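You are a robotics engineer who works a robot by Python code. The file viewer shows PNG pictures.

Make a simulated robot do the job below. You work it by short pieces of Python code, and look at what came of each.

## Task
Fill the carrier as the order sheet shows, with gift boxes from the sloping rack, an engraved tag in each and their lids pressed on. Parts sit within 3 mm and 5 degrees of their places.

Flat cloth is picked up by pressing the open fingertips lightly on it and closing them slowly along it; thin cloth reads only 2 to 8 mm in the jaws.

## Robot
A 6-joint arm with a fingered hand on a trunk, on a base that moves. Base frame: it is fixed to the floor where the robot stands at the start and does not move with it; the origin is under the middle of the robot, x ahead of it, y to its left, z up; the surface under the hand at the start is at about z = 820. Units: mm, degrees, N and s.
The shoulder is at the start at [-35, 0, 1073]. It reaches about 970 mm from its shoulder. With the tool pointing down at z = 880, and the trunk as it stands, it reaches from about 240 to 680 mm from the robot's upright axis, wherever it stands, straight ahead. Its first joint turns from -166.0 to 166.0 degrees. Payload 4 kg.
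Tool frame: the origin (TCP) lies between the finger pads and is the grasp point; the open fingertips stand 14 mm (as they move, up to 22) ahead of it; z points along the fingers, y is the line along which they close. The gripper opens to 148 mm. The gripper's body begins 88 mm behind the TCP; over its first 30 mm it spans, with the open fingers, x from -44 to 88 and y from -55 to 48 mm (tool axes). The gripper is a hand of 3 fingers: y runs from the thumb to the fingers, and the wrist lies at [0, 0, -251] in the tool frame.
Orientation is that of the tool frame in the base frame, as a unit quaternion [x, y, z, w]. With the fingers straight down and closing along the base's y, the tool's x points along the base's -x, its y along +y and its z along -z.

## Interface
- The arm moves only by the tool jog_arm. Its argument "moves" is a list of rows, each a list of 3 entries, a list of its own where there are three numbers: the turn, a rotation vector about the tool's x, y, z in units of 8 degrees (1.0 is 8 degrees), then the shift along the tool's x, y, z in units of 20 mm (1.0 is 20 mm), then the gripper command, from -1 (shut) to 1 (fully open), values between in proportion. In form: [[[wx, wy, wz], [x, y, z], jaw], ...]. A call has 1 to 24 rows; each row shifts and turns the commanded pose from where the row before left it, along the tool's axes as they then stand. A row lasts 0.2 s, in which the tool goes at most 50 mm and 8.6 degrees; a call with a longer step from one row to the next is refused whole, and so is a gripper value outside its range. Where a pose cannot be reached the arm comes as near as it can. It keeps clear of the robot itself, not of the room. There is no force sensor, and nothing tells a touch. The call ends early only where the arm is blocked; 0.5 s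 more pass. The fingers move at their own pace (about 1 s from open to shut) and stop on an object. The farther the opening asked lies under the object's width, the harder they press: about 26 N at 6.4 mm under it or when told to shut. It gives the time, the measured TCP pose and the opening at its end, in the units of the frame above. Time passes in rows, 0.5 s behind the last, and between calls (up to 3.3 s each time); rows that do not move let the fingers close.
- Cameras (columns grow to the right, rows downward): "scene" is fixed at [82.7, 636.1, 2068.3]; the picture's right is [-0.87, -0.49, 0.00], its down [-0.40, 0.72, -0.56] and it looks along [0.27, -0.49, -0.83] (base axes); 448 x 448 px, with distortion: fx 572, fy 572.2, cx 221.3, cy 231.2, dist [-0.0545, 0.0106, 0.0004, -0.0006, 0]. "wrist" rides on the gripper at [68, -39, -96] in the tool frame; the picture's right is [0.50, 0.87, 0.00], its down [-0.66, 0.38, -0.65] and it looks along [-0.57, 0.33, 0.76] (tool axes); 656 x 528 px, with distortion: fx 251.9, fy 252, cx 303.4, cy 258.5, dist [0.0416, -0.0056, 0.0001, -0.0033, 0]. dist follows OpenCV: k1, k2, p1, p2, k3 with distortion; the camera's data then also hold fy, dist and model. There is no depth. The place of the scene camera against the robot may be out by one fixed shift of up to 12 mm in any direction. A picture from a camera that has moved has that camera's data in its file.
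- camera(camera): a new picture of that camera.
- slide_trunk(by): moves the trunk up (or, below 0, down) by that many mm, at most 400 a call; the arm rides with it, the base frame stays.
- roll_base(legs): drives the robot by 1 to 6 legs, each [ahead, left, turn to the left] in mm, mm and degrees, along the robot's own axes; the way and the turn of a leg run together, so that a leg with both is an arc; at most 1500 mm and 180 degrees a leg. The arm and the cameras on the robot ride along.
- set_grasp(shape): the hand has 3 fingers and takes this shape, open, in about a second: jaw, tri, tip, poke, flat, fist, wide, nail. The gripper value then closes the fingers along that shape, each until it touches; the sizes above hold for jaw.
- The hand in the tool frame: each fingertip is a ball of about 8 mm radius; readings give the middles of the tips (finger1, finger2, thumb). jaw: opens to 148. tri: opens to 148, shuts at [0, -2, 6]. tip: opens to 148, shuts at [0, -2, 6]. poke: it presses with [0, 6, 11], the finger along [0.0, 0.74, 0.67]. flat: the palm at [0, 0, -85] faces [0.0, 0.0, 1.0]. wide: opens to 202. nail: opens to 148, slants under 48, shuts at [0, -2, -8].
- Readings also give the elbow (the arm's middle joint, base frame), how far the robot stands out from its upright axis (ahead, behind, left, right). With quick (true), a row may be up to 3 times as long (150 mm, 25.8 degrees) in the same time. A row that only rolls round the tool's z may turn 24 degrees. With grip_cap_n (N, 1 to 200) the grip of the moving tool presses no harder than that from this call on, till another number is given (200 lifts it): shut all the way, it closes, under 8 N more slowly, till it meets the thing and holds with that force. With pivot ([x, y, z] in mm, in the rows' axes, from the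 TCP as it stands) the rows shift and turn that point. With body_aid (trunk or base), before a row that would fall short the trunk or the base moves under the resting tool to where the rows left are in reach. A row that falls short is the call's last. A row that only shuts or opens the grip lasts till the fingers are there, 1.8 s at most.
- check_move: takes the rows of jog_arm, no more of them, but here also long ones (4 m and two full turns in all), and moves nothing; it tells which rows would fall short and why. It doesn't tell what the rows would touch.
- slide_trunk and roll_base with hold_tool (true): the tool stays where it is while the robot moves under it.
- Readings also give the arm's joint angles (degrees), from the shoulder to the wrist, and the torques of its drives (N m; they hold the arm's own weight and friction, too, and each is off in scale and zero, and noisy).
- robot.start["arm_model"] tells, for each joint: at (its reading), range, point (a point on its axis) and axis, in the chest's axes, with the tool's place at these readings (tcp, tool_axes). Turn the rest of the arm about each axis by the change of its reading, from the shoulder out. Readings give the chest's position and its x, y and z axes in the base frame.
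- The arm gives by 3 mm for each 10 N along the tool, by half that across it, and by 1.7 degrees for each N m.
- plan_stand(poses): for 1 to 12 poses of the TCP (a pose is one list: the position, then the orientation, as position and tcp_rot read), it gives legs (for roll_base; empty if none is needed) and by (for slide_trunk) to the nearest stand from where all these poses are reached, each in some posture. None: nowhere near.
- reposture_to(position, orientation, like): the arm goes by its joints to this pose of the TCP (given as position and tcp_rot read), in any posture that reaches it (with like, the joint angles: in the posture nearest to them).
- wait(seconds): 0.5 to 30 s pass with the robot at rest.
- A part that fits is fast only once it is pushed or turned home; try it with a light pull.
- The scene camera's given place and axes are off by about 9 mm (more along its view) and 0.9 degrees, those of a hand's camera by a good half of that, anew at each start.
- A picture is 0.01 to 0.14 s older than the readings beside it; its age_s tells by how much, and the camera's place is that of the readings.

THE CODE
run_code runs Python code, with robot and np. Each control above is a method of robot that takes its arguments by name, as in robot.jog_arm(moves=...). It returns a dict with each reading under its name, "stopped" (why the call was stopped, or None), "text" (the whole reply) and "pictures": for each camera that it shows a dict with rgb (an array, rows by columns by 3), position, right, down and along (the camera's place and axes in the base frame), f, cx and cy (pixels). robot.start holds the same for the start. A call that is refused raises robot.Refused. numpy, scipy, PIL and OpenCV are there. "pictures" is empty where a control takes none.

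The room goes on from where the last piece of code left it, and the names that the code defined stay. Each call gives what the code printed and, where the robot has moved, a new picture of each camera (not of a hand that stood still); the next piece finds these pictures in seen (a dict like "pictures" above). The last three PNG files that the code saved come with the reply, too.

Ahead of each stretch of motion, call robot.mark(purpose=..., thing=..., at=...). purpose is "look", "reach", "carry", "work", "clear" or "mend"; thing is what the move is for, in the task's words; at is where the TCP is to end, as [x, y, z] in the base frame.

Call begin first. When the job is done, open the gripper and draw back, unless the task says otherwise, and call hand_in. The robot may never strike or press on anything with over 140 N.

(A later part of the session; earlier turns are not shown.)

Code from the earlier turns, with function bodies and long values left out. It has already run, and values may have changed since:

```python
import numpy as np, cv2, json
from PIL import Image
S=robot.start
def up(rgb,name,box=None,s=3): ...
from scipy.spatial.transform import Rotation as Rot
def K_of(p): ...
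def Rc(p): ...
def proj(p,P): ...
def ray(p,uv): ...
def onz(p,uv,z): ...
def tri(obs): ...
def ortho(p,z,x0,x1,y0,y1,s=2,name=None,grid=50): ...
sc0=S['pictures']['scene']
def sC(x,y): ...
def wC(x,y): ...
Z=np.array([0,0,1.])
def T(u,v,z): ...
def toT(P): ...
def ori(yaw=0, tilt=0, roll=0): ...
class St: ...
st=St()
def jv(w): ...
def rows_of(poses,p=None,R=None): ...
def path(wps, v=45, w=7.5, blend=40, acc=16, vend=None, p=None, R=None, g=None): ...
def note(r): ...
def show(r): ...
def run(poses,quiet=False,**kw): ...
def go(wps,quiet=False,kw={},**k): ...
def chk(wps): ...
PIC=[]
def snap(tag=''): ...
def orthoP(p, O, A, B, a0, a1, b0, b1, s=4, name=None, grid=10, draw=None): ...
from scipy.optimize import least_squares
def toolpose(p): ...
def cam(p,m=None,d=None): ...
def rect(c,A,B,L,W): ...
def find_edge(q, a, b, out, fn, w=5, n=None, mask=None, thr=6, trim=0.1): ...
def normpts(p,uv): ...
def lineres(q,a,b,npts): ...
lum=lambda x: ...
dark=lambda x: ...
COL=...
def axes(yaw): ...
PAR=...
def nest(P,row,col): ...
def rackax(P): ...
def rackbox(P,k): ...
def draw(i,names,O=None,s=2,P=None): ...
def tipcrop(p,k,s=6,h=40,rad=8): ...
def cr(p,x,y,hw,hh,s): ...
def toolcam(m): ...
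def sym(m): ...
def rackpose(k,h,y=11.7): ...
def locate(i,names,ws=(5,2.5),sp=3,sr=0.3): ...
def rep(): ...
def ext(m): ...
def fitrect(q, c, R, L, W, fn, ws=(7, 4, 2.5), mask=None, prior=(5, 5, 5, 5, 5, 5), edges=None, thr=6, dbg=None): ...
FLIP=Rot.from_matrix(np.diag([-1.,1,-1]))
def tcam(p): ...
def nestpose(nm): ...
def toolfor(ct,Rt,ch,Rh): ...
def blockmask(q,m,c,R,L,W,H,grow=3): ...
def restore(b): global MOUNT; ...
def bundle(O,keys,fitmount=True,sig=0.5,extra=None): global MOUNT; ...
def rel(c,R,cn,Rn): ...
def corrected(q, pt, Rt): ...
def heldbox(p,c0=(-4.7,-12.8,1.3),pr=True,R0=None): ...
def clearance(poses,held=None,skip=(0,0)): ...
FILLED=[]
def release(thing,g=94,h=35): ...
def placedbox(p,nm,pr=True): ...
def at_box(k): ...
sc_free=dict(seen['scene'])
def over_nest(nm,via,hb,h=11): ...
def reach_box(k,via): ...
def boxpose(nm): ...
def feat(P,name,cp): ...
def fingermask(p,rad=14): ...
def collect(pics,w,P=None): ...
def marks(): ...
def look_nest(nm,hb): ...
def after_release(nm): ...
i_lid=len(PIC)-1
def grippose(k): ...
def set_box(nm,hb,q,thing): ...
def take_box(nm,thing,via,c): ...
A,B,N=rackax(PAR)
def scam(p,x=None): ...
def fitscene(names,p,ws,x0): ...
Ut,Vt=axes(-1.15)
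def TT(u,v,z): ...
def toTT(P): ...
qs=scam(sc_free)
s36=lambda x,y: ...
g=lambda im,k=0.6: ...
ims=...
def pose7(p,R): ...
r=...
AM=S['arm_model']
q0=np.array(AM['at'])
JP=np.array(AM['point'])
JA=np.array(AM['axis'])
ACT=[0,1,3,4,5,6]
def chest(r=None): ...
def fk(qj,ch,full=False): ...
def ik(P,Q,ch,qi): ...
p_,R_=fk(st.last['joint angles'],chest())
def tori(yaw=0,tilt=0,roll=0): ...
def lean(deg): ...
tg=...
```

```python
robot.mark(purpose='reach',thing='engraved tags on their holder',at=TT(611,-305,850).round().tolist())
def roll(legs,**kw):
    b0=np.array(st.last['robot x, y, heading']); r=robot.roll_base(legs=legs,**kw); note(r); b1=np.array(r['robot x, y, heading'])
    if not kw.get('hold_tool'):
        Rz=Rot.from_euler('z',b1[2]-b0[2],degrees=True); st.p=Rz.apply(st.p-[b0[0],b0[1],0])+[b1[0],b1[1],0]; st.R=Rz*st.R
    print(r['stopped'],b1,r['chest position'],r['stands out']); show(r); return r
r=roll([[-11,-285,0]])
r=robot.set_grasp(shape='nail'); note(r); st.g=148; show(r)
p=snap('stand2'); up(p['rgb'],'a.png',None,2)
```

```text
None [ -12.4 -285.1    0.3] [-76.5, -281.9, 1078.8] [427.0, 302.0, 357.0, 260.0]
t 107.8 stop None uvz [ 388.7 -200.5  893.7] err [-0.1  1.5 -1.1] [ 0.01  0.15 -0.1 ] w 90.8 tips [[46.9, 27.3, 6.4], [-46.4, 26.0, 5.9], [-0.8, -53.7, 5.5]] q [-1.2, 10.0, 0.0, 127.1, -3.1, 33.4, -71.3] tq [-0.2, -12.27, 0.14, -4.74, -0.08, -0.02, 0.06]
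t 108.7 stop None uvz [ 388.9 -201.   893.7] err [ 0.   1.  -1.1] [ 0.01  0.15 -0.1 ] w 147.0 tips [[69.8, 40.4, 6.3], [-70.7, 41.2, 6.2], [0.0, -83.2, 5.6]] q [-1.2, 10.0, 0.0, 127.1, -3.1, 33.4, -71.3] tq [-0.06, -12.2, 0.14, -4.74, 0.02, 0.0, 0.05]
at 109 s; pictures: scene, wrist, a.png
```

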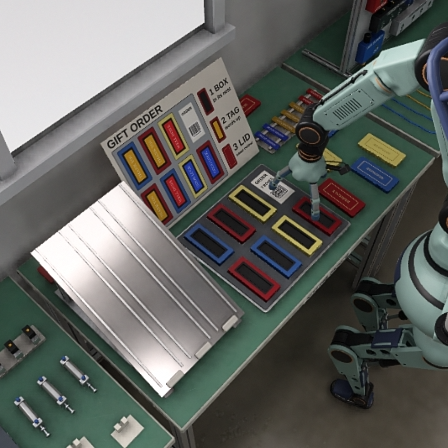

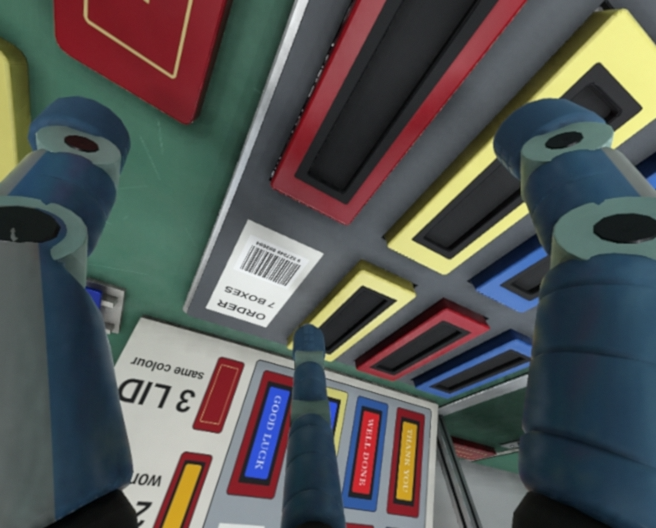

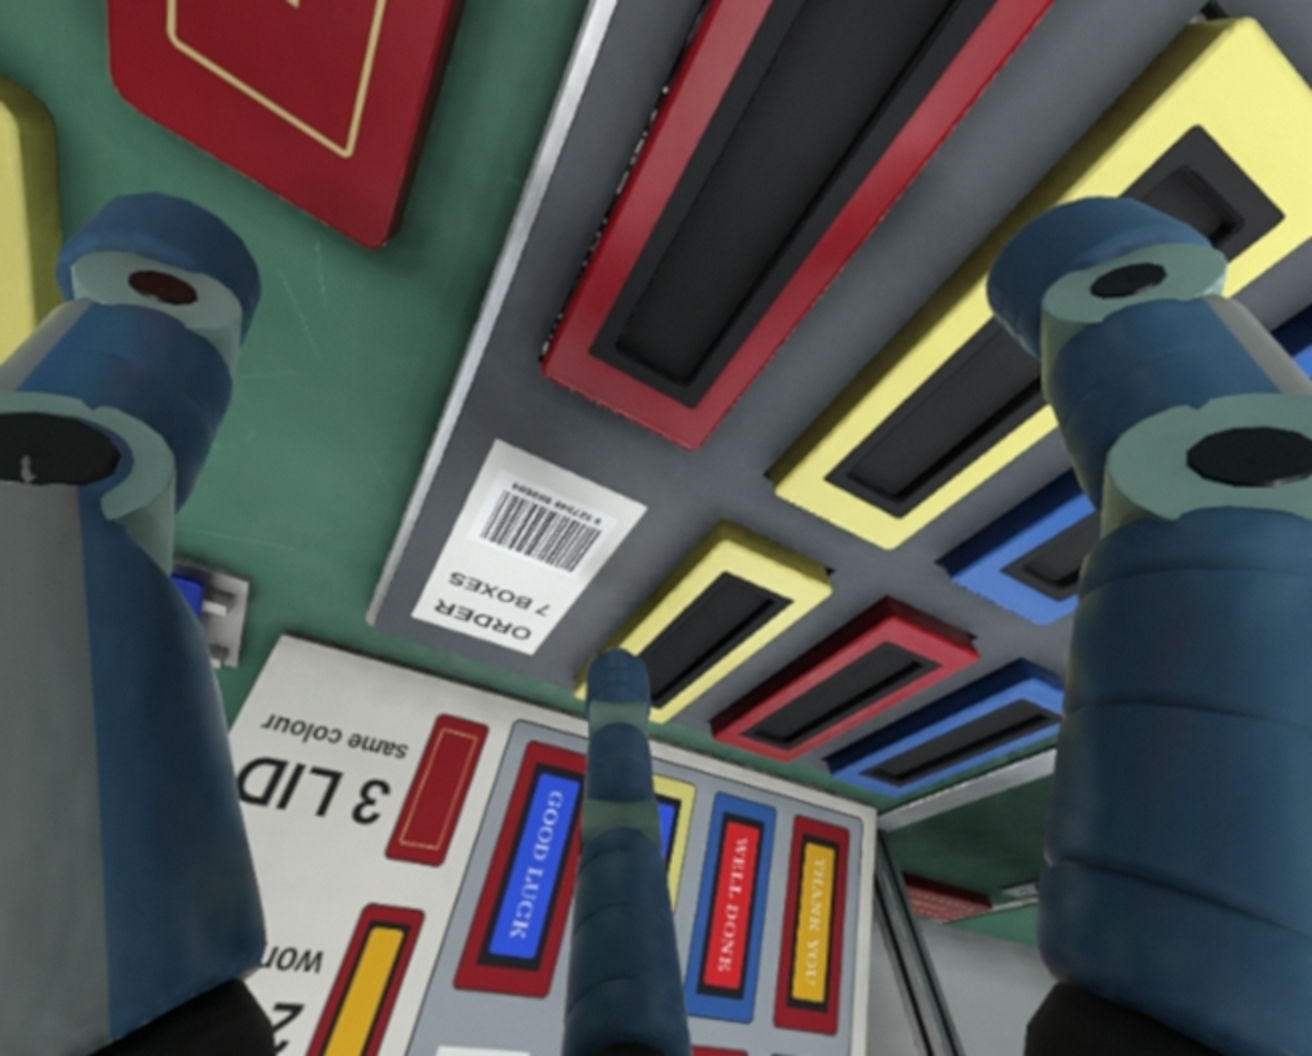

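```python
PIC[-1]['filled']=list(FILLED); q=locate(len(PIC)-1,marks()); print('true-cmd',(q['t']-st.p).round(2),(q['R']*st.R.inv()).as_rotvec(degrees=True).round(2),'d',PIC[-1]['d'].round(2))
Image.fromarray(draw(len(PIC)-1,marks())).save('b.png')
robot.mark(purpose='reach',thing='red tag',at=TT(617,-560,850).round().tolist())
r=go([(TT(500,-400,935),tori(),60),(TT(585,-555,915),tori(),36)],blend=70)
p=snap('tags1'); up(p['rgb'],'a.png',None,2)
```

```text
true-cmd [-0.99  0.78 -1.38] [-0.06  0.1  -0.07] d [-0.94  0.17 -0.48 -0.04 -0.1  -0.03]
t 111.5 stop None uvz [ 574.  -566.2  913.7] err [ 0.3  0.4 -1.3] [-0.31  0.27 -0.13] w 37.9 tips [[21.7, 12.9, -9.1], [-21.3, 12.9, -9.0], [0.2, -26.6, -9.0]] q [40.3, 40.2, 0.0, 70.8, 6.5, 61.8, -119.2] tq [1.69, -21.27, 0.14, -6.4, -0.06, -0.06, 0.07]
at 111 s; pictures: scene, wrist, b.png, a.png
```

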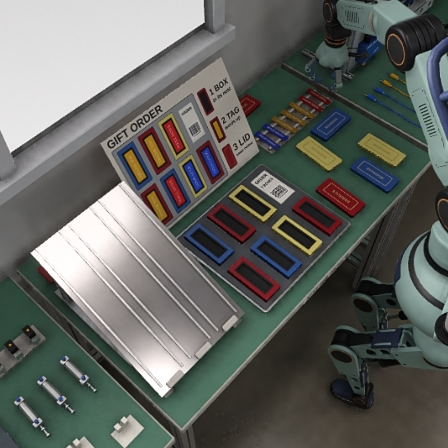

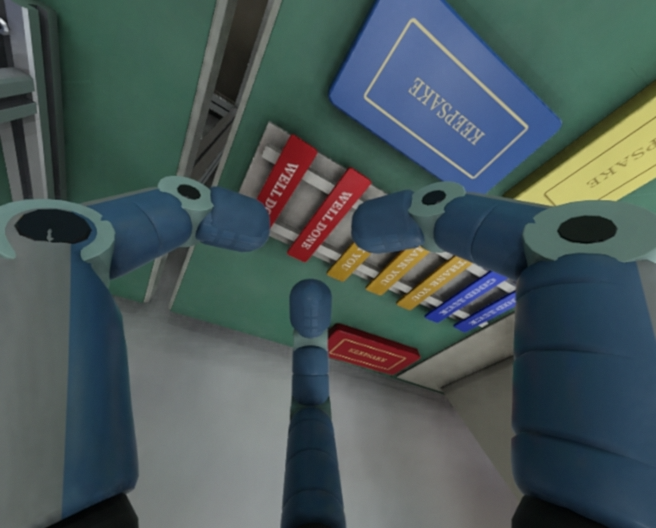

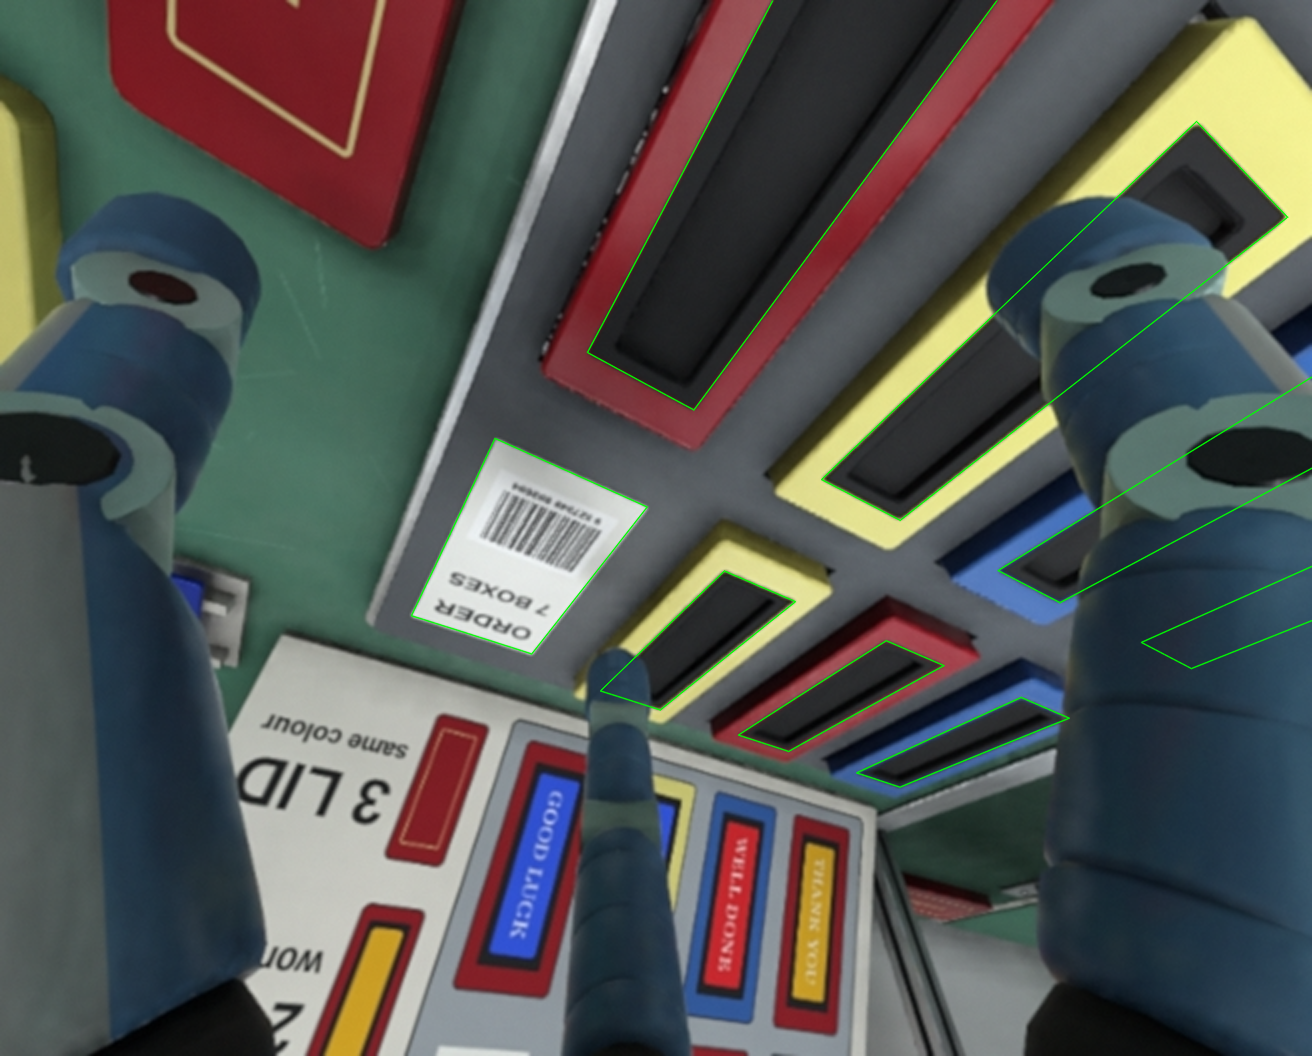

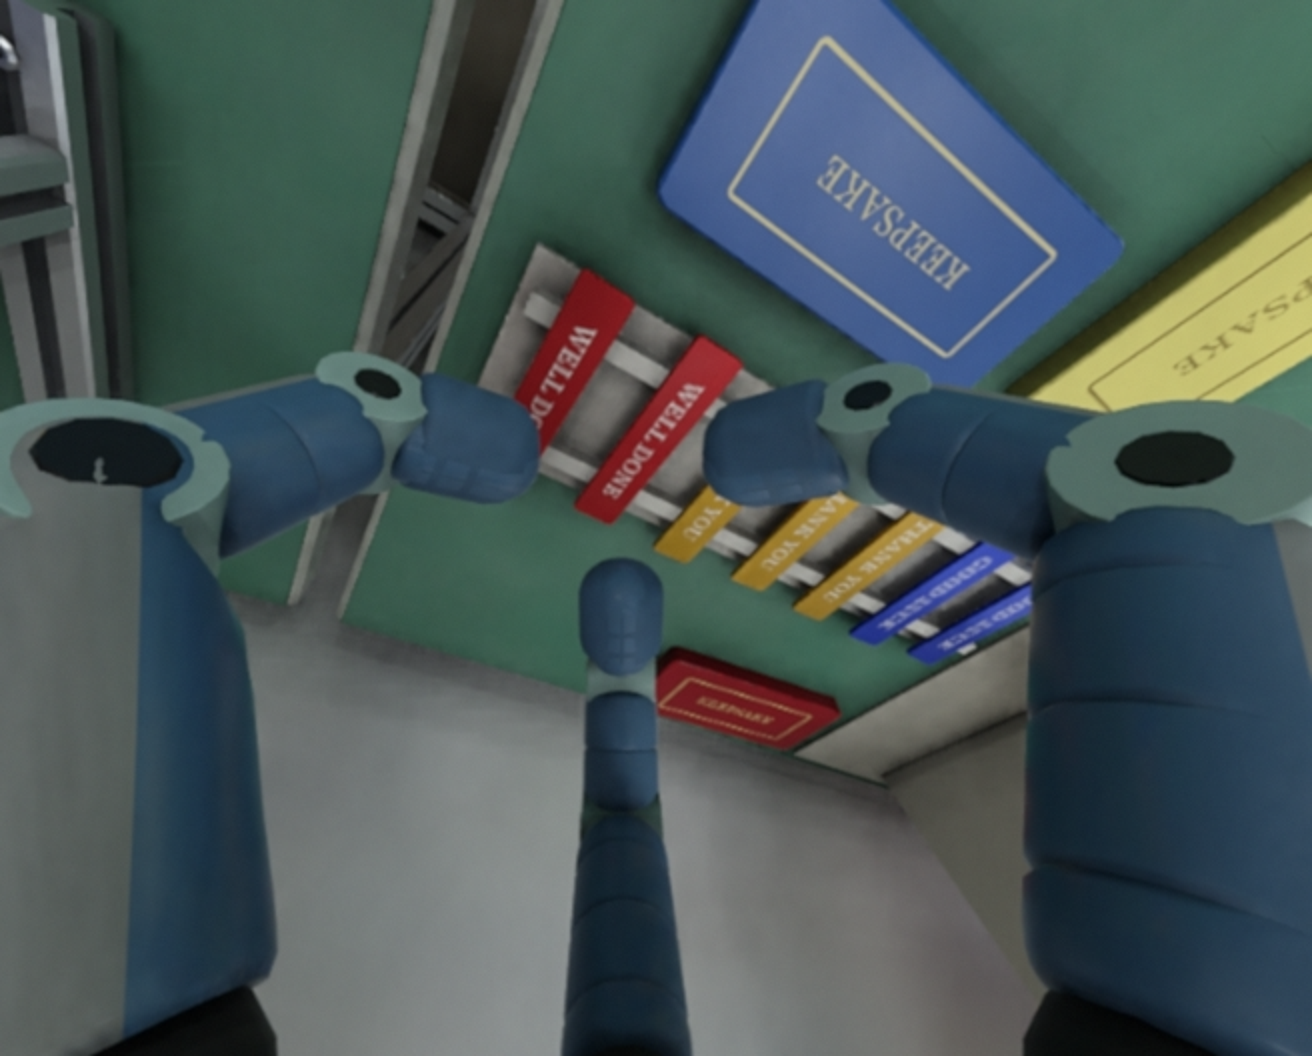

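```python
iT=len(PIC)-1; sc2=dict(seen['scene'])
Image.fromarray(np.vstack([orthoP(q,Z*838,Ut,Vt,545,680,-600,-270,4.4,grid=10) for q in (cam(PIC[iT]),scam(sc2))])).save('a.png')
Image.fromarray(np.hstack([orthoP(q,Z*836,Ut,Vt,380,830,-620,-250,2,grid=20) for q in (cam(PIC[iT]),scam(sc2))])).save('b.png')
up(PIC[iT]['rgb'],'c.png',(230,110,400,300),6)
```

```text
at 111 s; pictures: a.png, b.png, c.png
```

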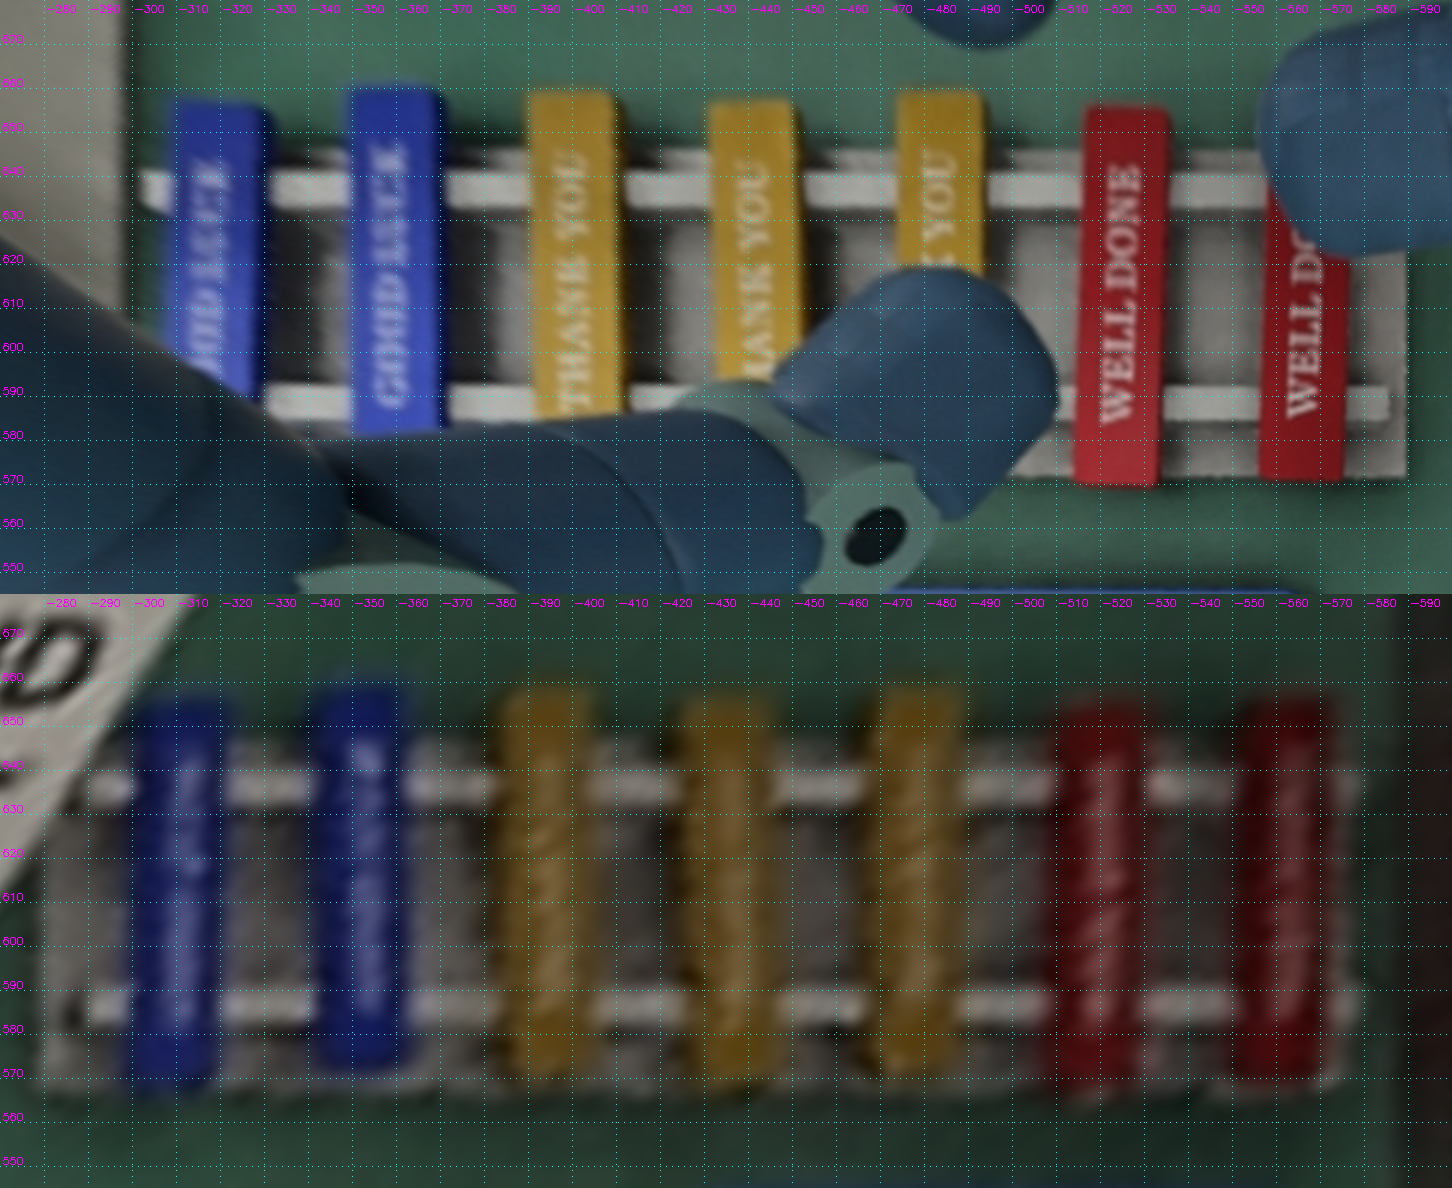

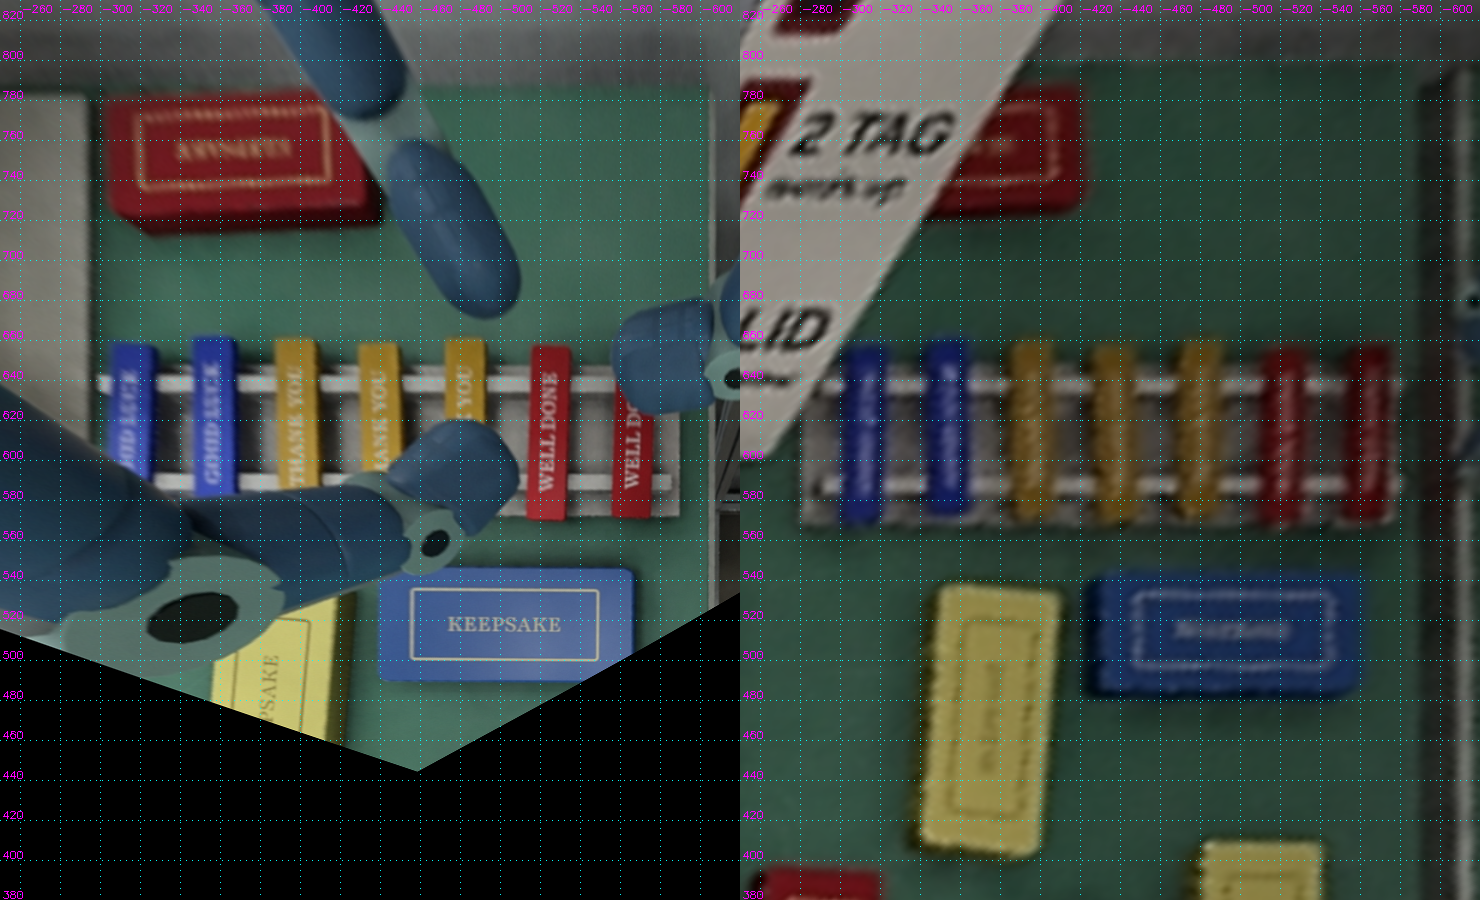

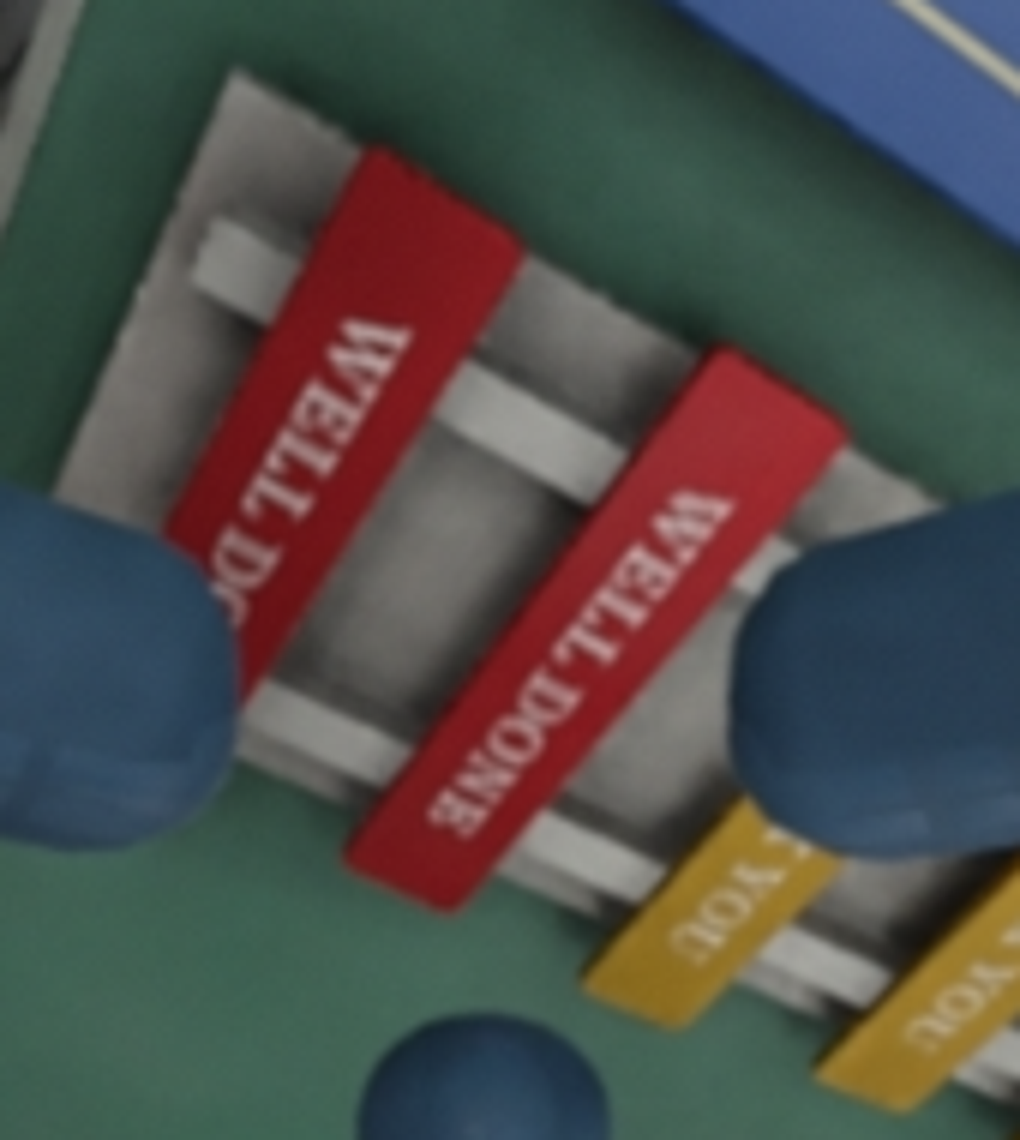

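```python
r=go([(TT(613,-560,868),tori(-2),36),(TT(613,-560,850),tori(-2),36,12)],blend=15)
p=snap('tags2'); iT2=len(PIC)-1; up(p['rgb'],'a.png',None,2)
Image.fromarray(np.vstack([orthoP(cam(PIC[k]),Z*834,Ut,Vt,555,680,-600,-400,5.5,grid=10) for k in (iT,iT2)])).save('b.png')
```

```text
t 112.9 stop None uvz [ 602.7 -571.5  848.7] err [ 1.2  0.4 -1.3] [-0.08  0.24 -0.09] w 35.2 tips [[21.6, 12.9, -7.5], [-22.1, 12.4, -7.9], [-0.2, -26.1, -8.6]] q [39.2, 49.7, 0.0, 63.4, 7.0, 59.6, -116.5] tq [2.61, -22.83, 0.09, -6.31, 0.08, -0.07, -0.03]
at 113 s; pictures: scene, wrist, a.png, b.png
```

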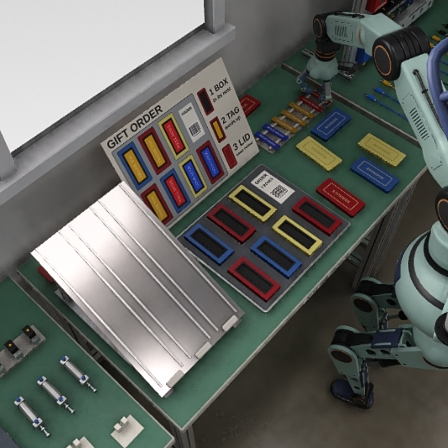

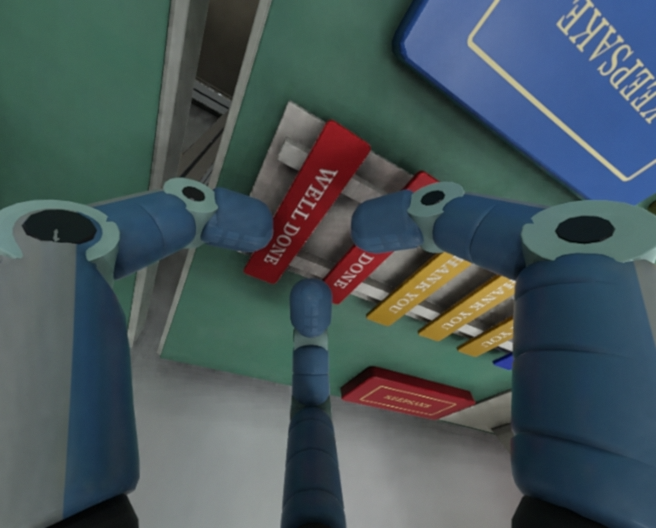

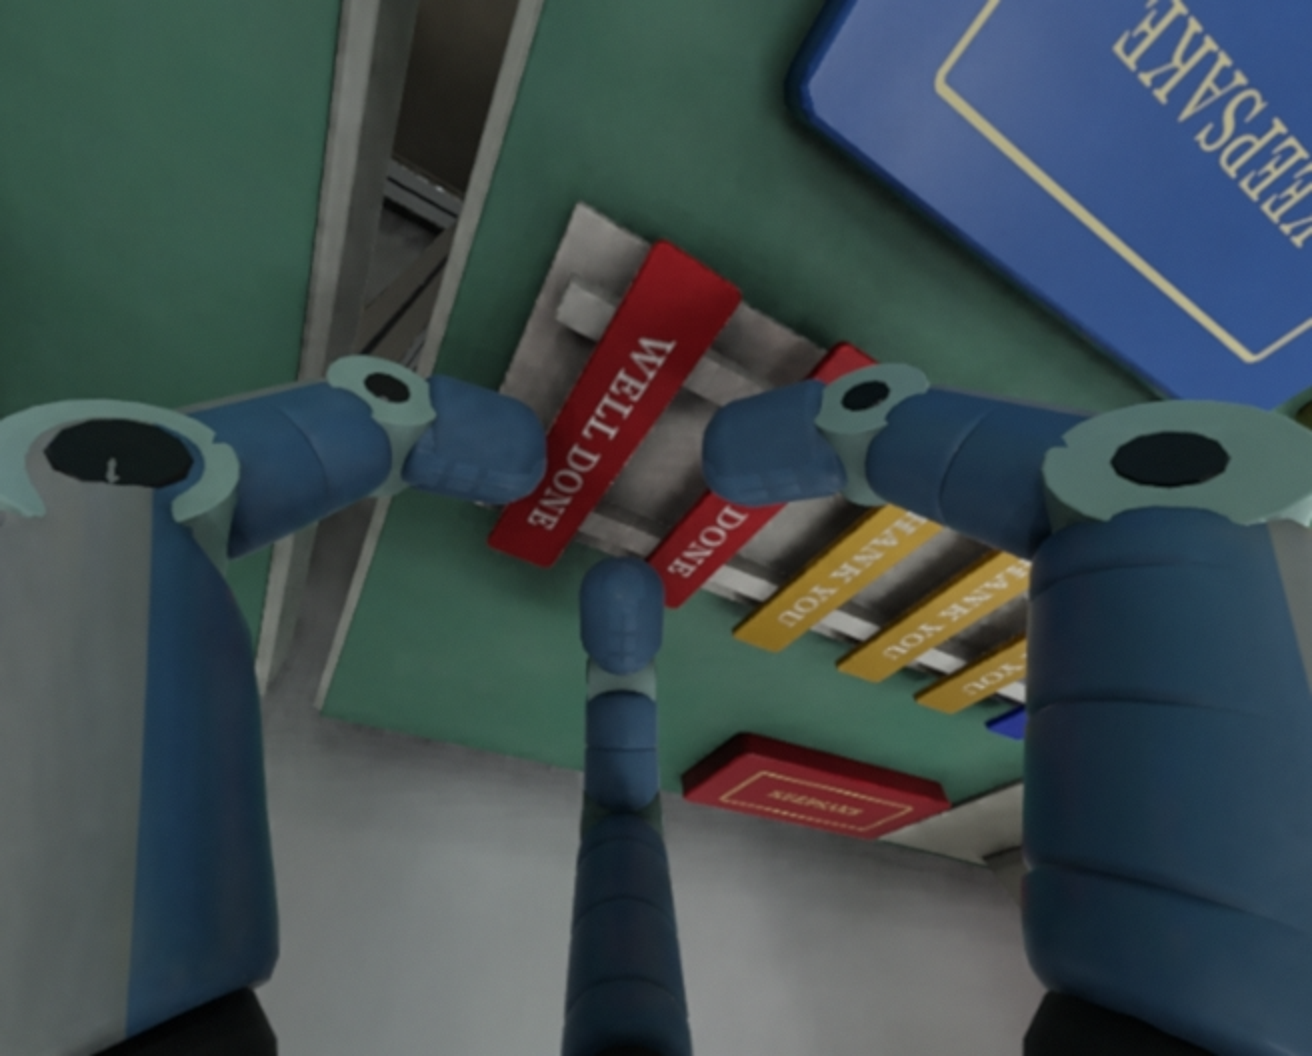

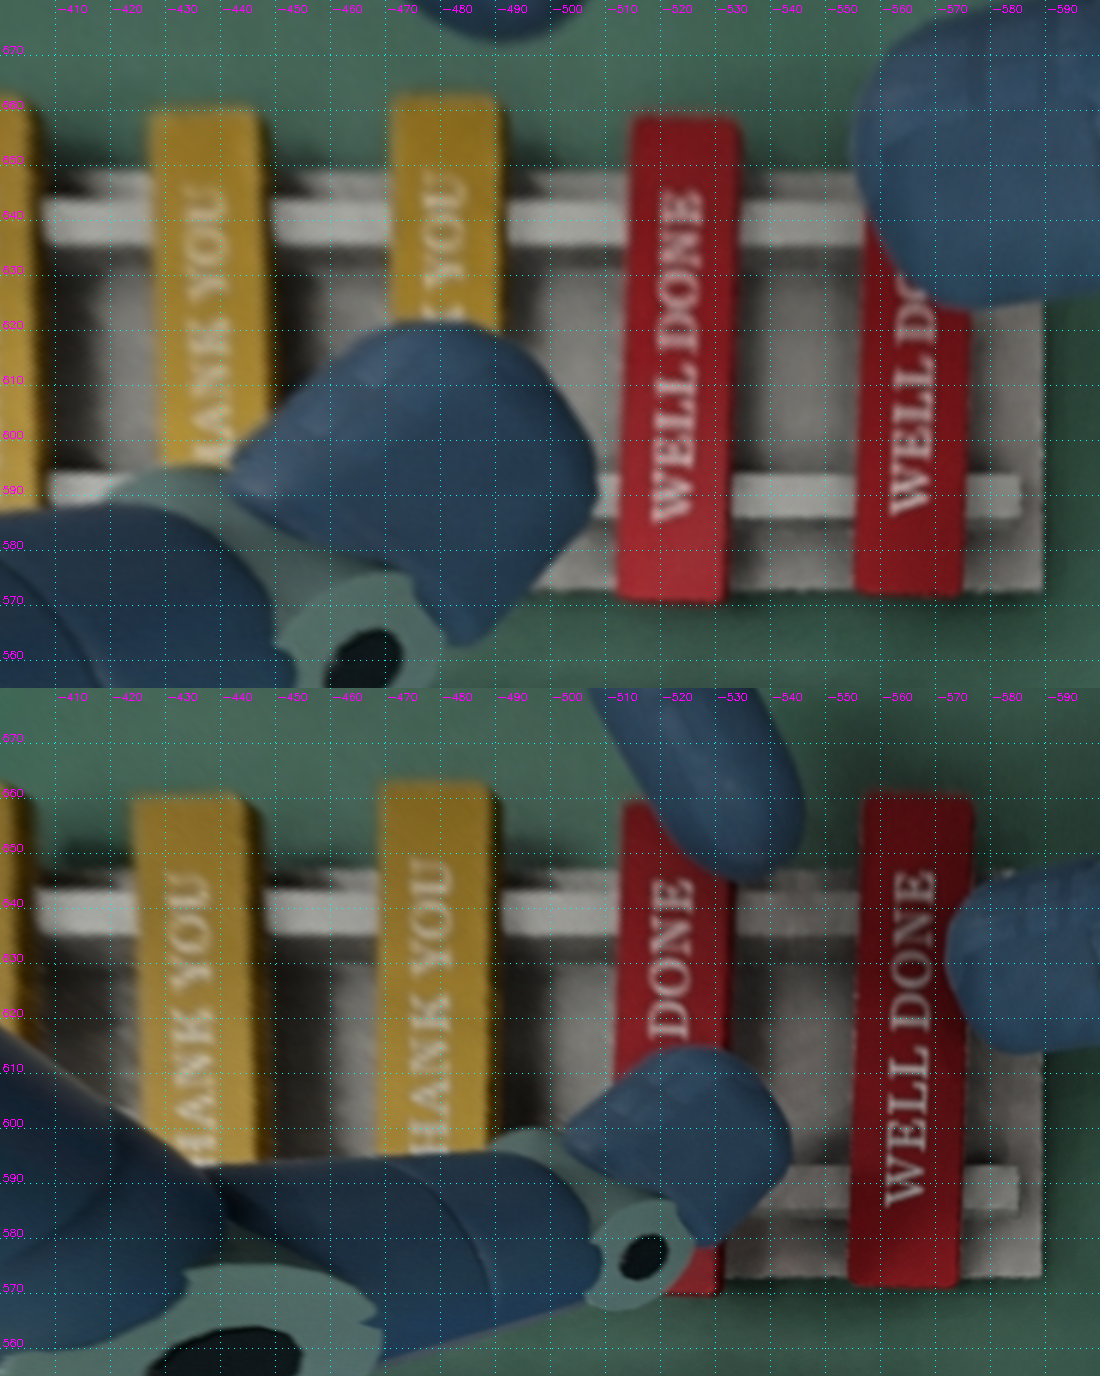

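```python
COL['g']=lambda x:x[...,0]*0.7+x[...,1]*0.3-x[...,2]
TAGC='bbgggrr'
PAR.update(tz=838.,tt=3.5,tL=88.,tW=19.5,railu=614.5,railp=50.,railw=8.,railyaw=0.)
for k,(u,v,y) in enumerate([(613,-317,-1.5),(617,-360,1),(615,-401,1),(613,-442,1.5),(615.5,-483,0.3),(613,-525,-1.6),(614,-567.5,-1.7)]): PAR['tu%d'%k]=u; PAR['tv%d'%k]=v; PAR['ty%d'%k]=y
def tagpose(k,P=None):
    P=P or PAR; A,B=axes(-1.15+P['ty%d'%k]); return TT(P['tu%d'%k],P['tv%d'%k],P['tz']),Rot.from_matrix(np.c_[A,B,Z])
def slab(c,M,L,W,H,cp):
    return [((a-M[:,2]*H,b-M[:,2]*H,o) if (cp-a)@o>0 else (a,b,o)) for a,b,o in rect(c,M[:,0],M[:,1],L,W)]
_feat2=feat
def feat(P,name,cp):
    if name[0]=='t':
        k=int(name[1]); c,R=tagpose(k,P); E=rect(c,R.as_matrix()[:,0],R.as_matrix()[:,1],P['tL'],P['tW']); return E,COL[TAGC[k]]
    if name[:4]=='rail':
        A,B=axes(-1.15+P['railyaw']); c=TT(P['railu'],-442,P['tz']-P['tt'])+A*P['railp']*(0.5 if name[4]=='F' else -0.5); E=rect(c,A,B,P['railw'],286)
        return [E[0],E[2]],lambda x:x.min(-1)
    return _feat2(P,name,cp)
# top outline of the tags: brightness falls at the top edge where a side face shows
TFN={'r':lambda x:x[...,0]-0.5*x[...,1]-0.3*x[...,2],'g':lambda x:x[...,0]+0.3*x[...,1]-1.1*x[...,2],'b':lambda x:x[...,2]-0.6*x[...,0]-0.2*x[...,1]}
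COL.update({'R':TFN['r'],'G':TFN['g'],'B':TFN['b']}); TAGC='BBGGGRR'
def _fm(p,rad=14):
    q=cam(p); m=np.zeros(p['rgb'].shape[:2],np.uint8)
    for tip in p['tips']:
        dr=np.array([tip[0],tip[1],0.]); r=np.linalg.norm(dr); dr/=r
        if tip[2]<-2: kn=[(tip,10.5),(dr*(r+19)+[0,0,-20],12),(dr*(r*0.5+45)+[0,0,-50],14),(dr*(r*0.3+40)+[0,0,-80],14)]
        else: kn=[(tip,12),(dr*(r+2+max(0,82-r)*0.15)+[0,0,-18],rad),(dr*(r*0.55+36)+[0,0,-52],rad),(dr*(r*0.3+42)+[0,0,-80],rad)]
        for (a,ra),(b,rb) in zip(kn[:-1],kn[1:]):
            for t in np.linspace(0,1,12):
                X=q['t']+q['R'].apply(np.array(a)*(1-t)+np.array(b)*t); c=(X-q['position'])@q['along']; uv=proj(q,X)[0]
                if uv[0]>-1000: cv2.circle(m,(int(uv[0]),int(uv[1])),int((ra*(1-t)+rb*t)*q['f']/max(c,20)*1.1),1,-1)
    return m
tn=['t%d'%k for k in range(7)]+['railF','railN']; tk=['tz','tt','tL','tW','railu','railp','railw','railyaw']+[a+str(k) for k in range(7) for a in('tu','tv','ty')]
TV={iT:tn,iT2:tn}
for w in (5,3,2):
    Ot=collect(TV,w); sd=bundle(Ot,tk,fitmount=False,sig=0.5 if w<4 else 1.5)
print({k:(round(PAR[k],2),round(float(sd[k]),2)) for k in tk},PIC[iT]['d'].round(2),PIC[iT2]['d'].round(2))
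for n,k in zip('ab',TV):
    im=draw(k,tn,Ot,4); m=cv2.resize(_fm(PIC[k]),None,fx=4,fy=4)>0; im[m]=im[m]*0.8; Image.fromarray(im[360:1560,880:2120]).save(n+'.png')
```

```text
med res 0.12 n 892 mount [-11.29   3.83   8.71  -0.11  -0.51   0.22] sd [0. 0. 0. 0. 0. 0.]
med res 0.11 n 883 mount [-11.29   3.83   8.71  -0.11  -0.51   0.22] sd [0. 0. 0. 0. 0. 0.]
med res 0.11 n 880 mount [-11.29   3.83   8.71  -0.11  -0.51   0.22] sd [0. 0. 0. 0. 0. 0.]
{'tz': (837.91, 1.99), 'tt': (2.85, 2.43), 'tL': (86.51, 1.31), 'tW': (19.61, 0.31), 'railu': (613.97, 1.74), 'railp': (49.12, 1.22), 'railw': (7.93, 0.3), 'railyaw': (-0.07, 0.17), 'tu0': (613.66, 1.3), 'tv0': (-318.66, 4.31), 'ty0': (-0.15, 2.91), 'tu1': (617.21, 1.27), 'tv1': (-359.49, 3.53), 'ty1': (0.28, 1.5), 'tu2': (615.88, 1.23), 'tv2': (-401.01, 2.87), 'ty2': (1.92, 1.08), 'tu3': (613.63, 1.19), 'tv3': (-442.09, 2.28), 'ty3': (1.98, 0.88), 'tu4': (615.92, 1.21), 'tv4': (-483.26, 1.69), 'ty4': (-0.47, 0.62), 'tu5': (612.6, 1.15), 'tv5': (-524.59, 1.11), 'ty5': (-1.85, 0.29), 'tu6': (613.91, 1.18), 'tv6': (-566.65, 0.62), 'ty6': (-1.86, 0.24)} [-0.11  0.25 -0.08 -0.03  0.02  0.  ] [ 0.11 -0.25  0.08 -0.   -0.01 -0.  ]
at 113 s; pictures: a.png, b.png
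```

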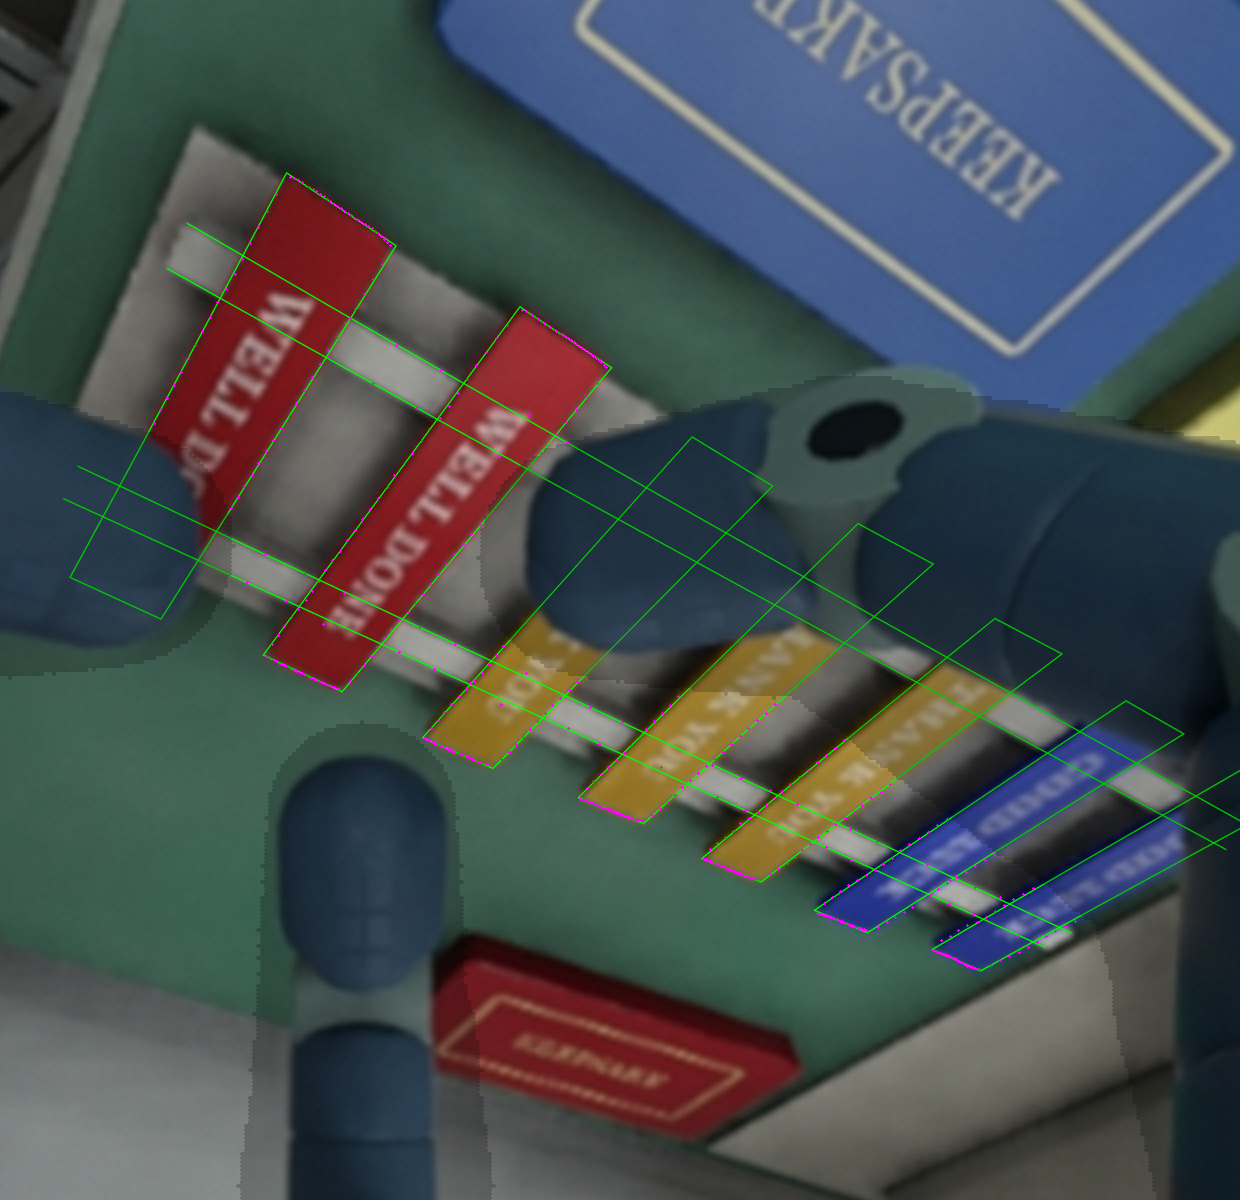

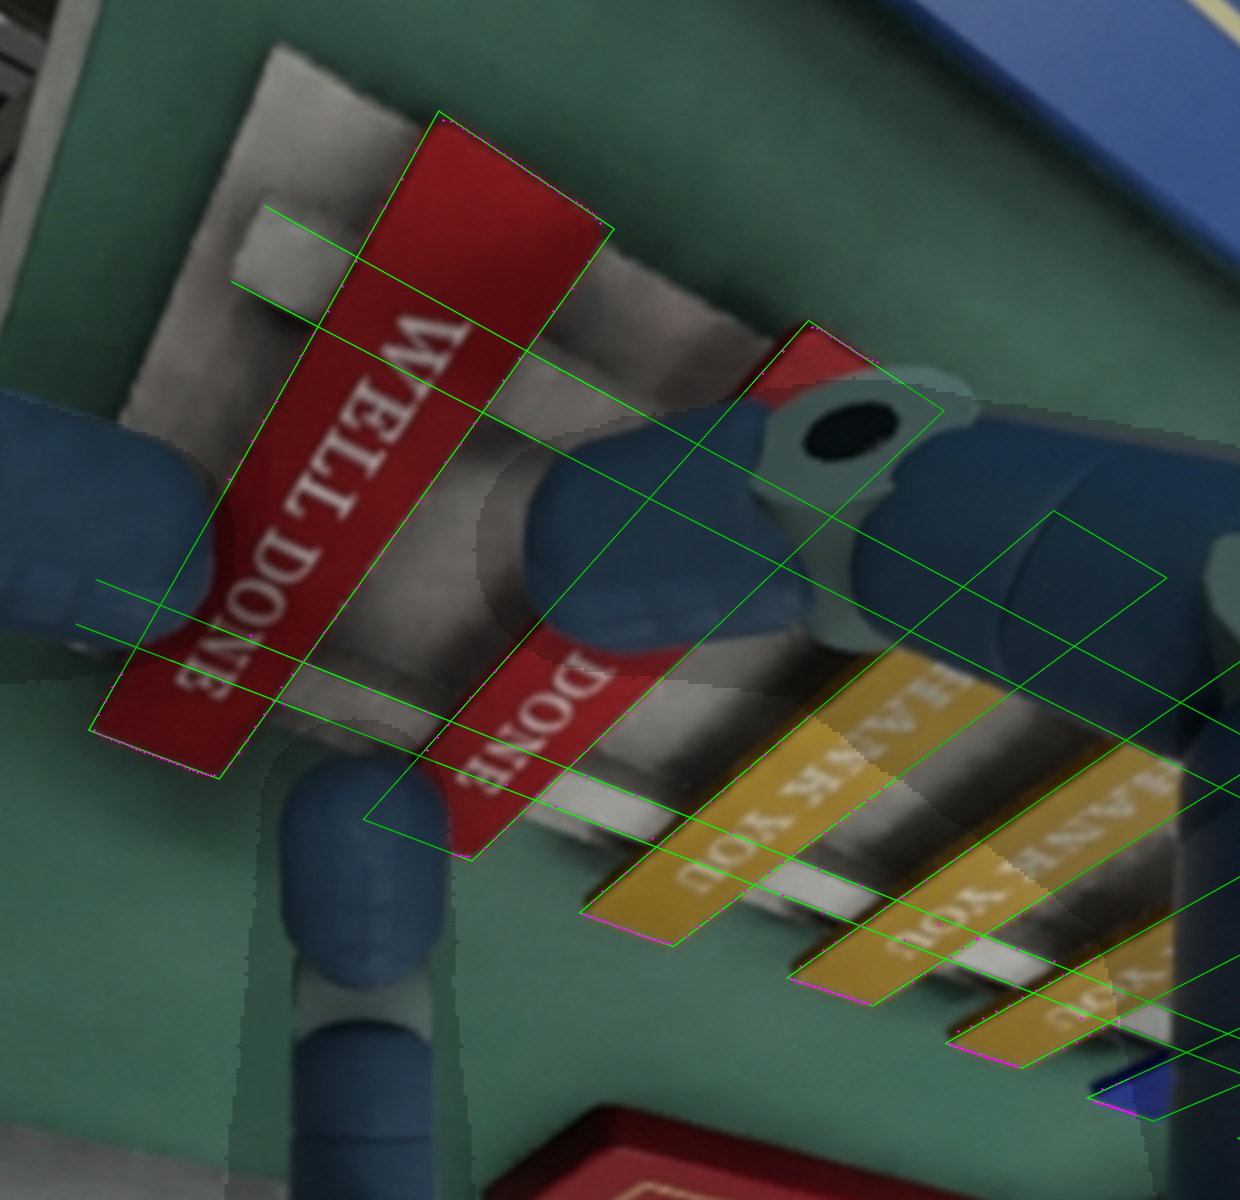

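```python
q=cam(PIC[iT2]); print('true-cmd',(q['t']-st.p).round(2),(q['R']*st.R.inv()).as_rotvec(degrees=True).round(2))
OFF=q['t']-st.p; OFFR=q['R']*st.R.inv()
def taggrip(k,h,y=6.2):
    c,R=tagpose(k); return c+R.apply([0,y,h]),R*FLIP
TAGS=list(range(7))
def tmarks(): return ['t%d'%k for k in TAGS]+['railF','railN']
def rept(k):
    p=snap('tag desc'); q=locate(len(PIC)-1,tmarks(),sp=1.5,sr=0.15); c,R=tagpose(k)
    print('cmd h',round((st.p+OFF-c)[2],2),'seen',R.inv().apply(q['t']-c).round(2),(q['R']*(R*FLIP).inv()).as_rotvec(degrees=True).round(2),st.last['fingertips'],st.last['joint torques']); return (q['t']-c)[2]-(st.p+OFF-c)[2]
pp,RR=taggrip(6,1.5); RR=OFFR.inv()*RR; go([(pp-OFF,RR,36)],True,v=6,vend=2); e0=rept(6)
for h in (0,-1.5,-3,-4.5):
    run([(taggrip(6,h)[0]-OFF,RR,36)],True)
    if rept(6)-e0>0.5: break
up(PIC[-1]['rgb'],'a.png',(150,90,480,360),3.6)
```

```text
true-cmd [ 0.22  0.34 -0.53] [ 0.03  0.21 -0.07]
cmd h 1.5 seen [-0.42  6.1   1.39] [-0.02  0.17 -0.23] [[21.6, 12.9, -7.5], [-22.1, 12.4, -7.9], [-0.2, -26.1, -8.6]] [2.22, -23.17, 0.16, -6.28, 0.04, -0.1, 0.01]
cmd h 0.0 seen [-0.38  6.19  0.22] [-0.03  0.2  -0.21] [[21.6, 12.9, -7.5], [-22.1, 12.4, -7.9], [-0.2, -26.1, -8.6]] [2.53, -22.07, 0.19, -6.37, 0.03, -0.09, -0.01]
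cmd h -1.5 seen [-0.37  6.22 -0.83] [-0.03  0.19 -0.21] [[21.6, 12.9, -7.5], [-22.1, 12.4, -7.9], [-0.2, -26.1, -8.6]] [2.33, -22.6, 0.15, -6.51, 0.0, -0.1, 0.02]
at 115 s; pictures: scene, wrist, a.png
```

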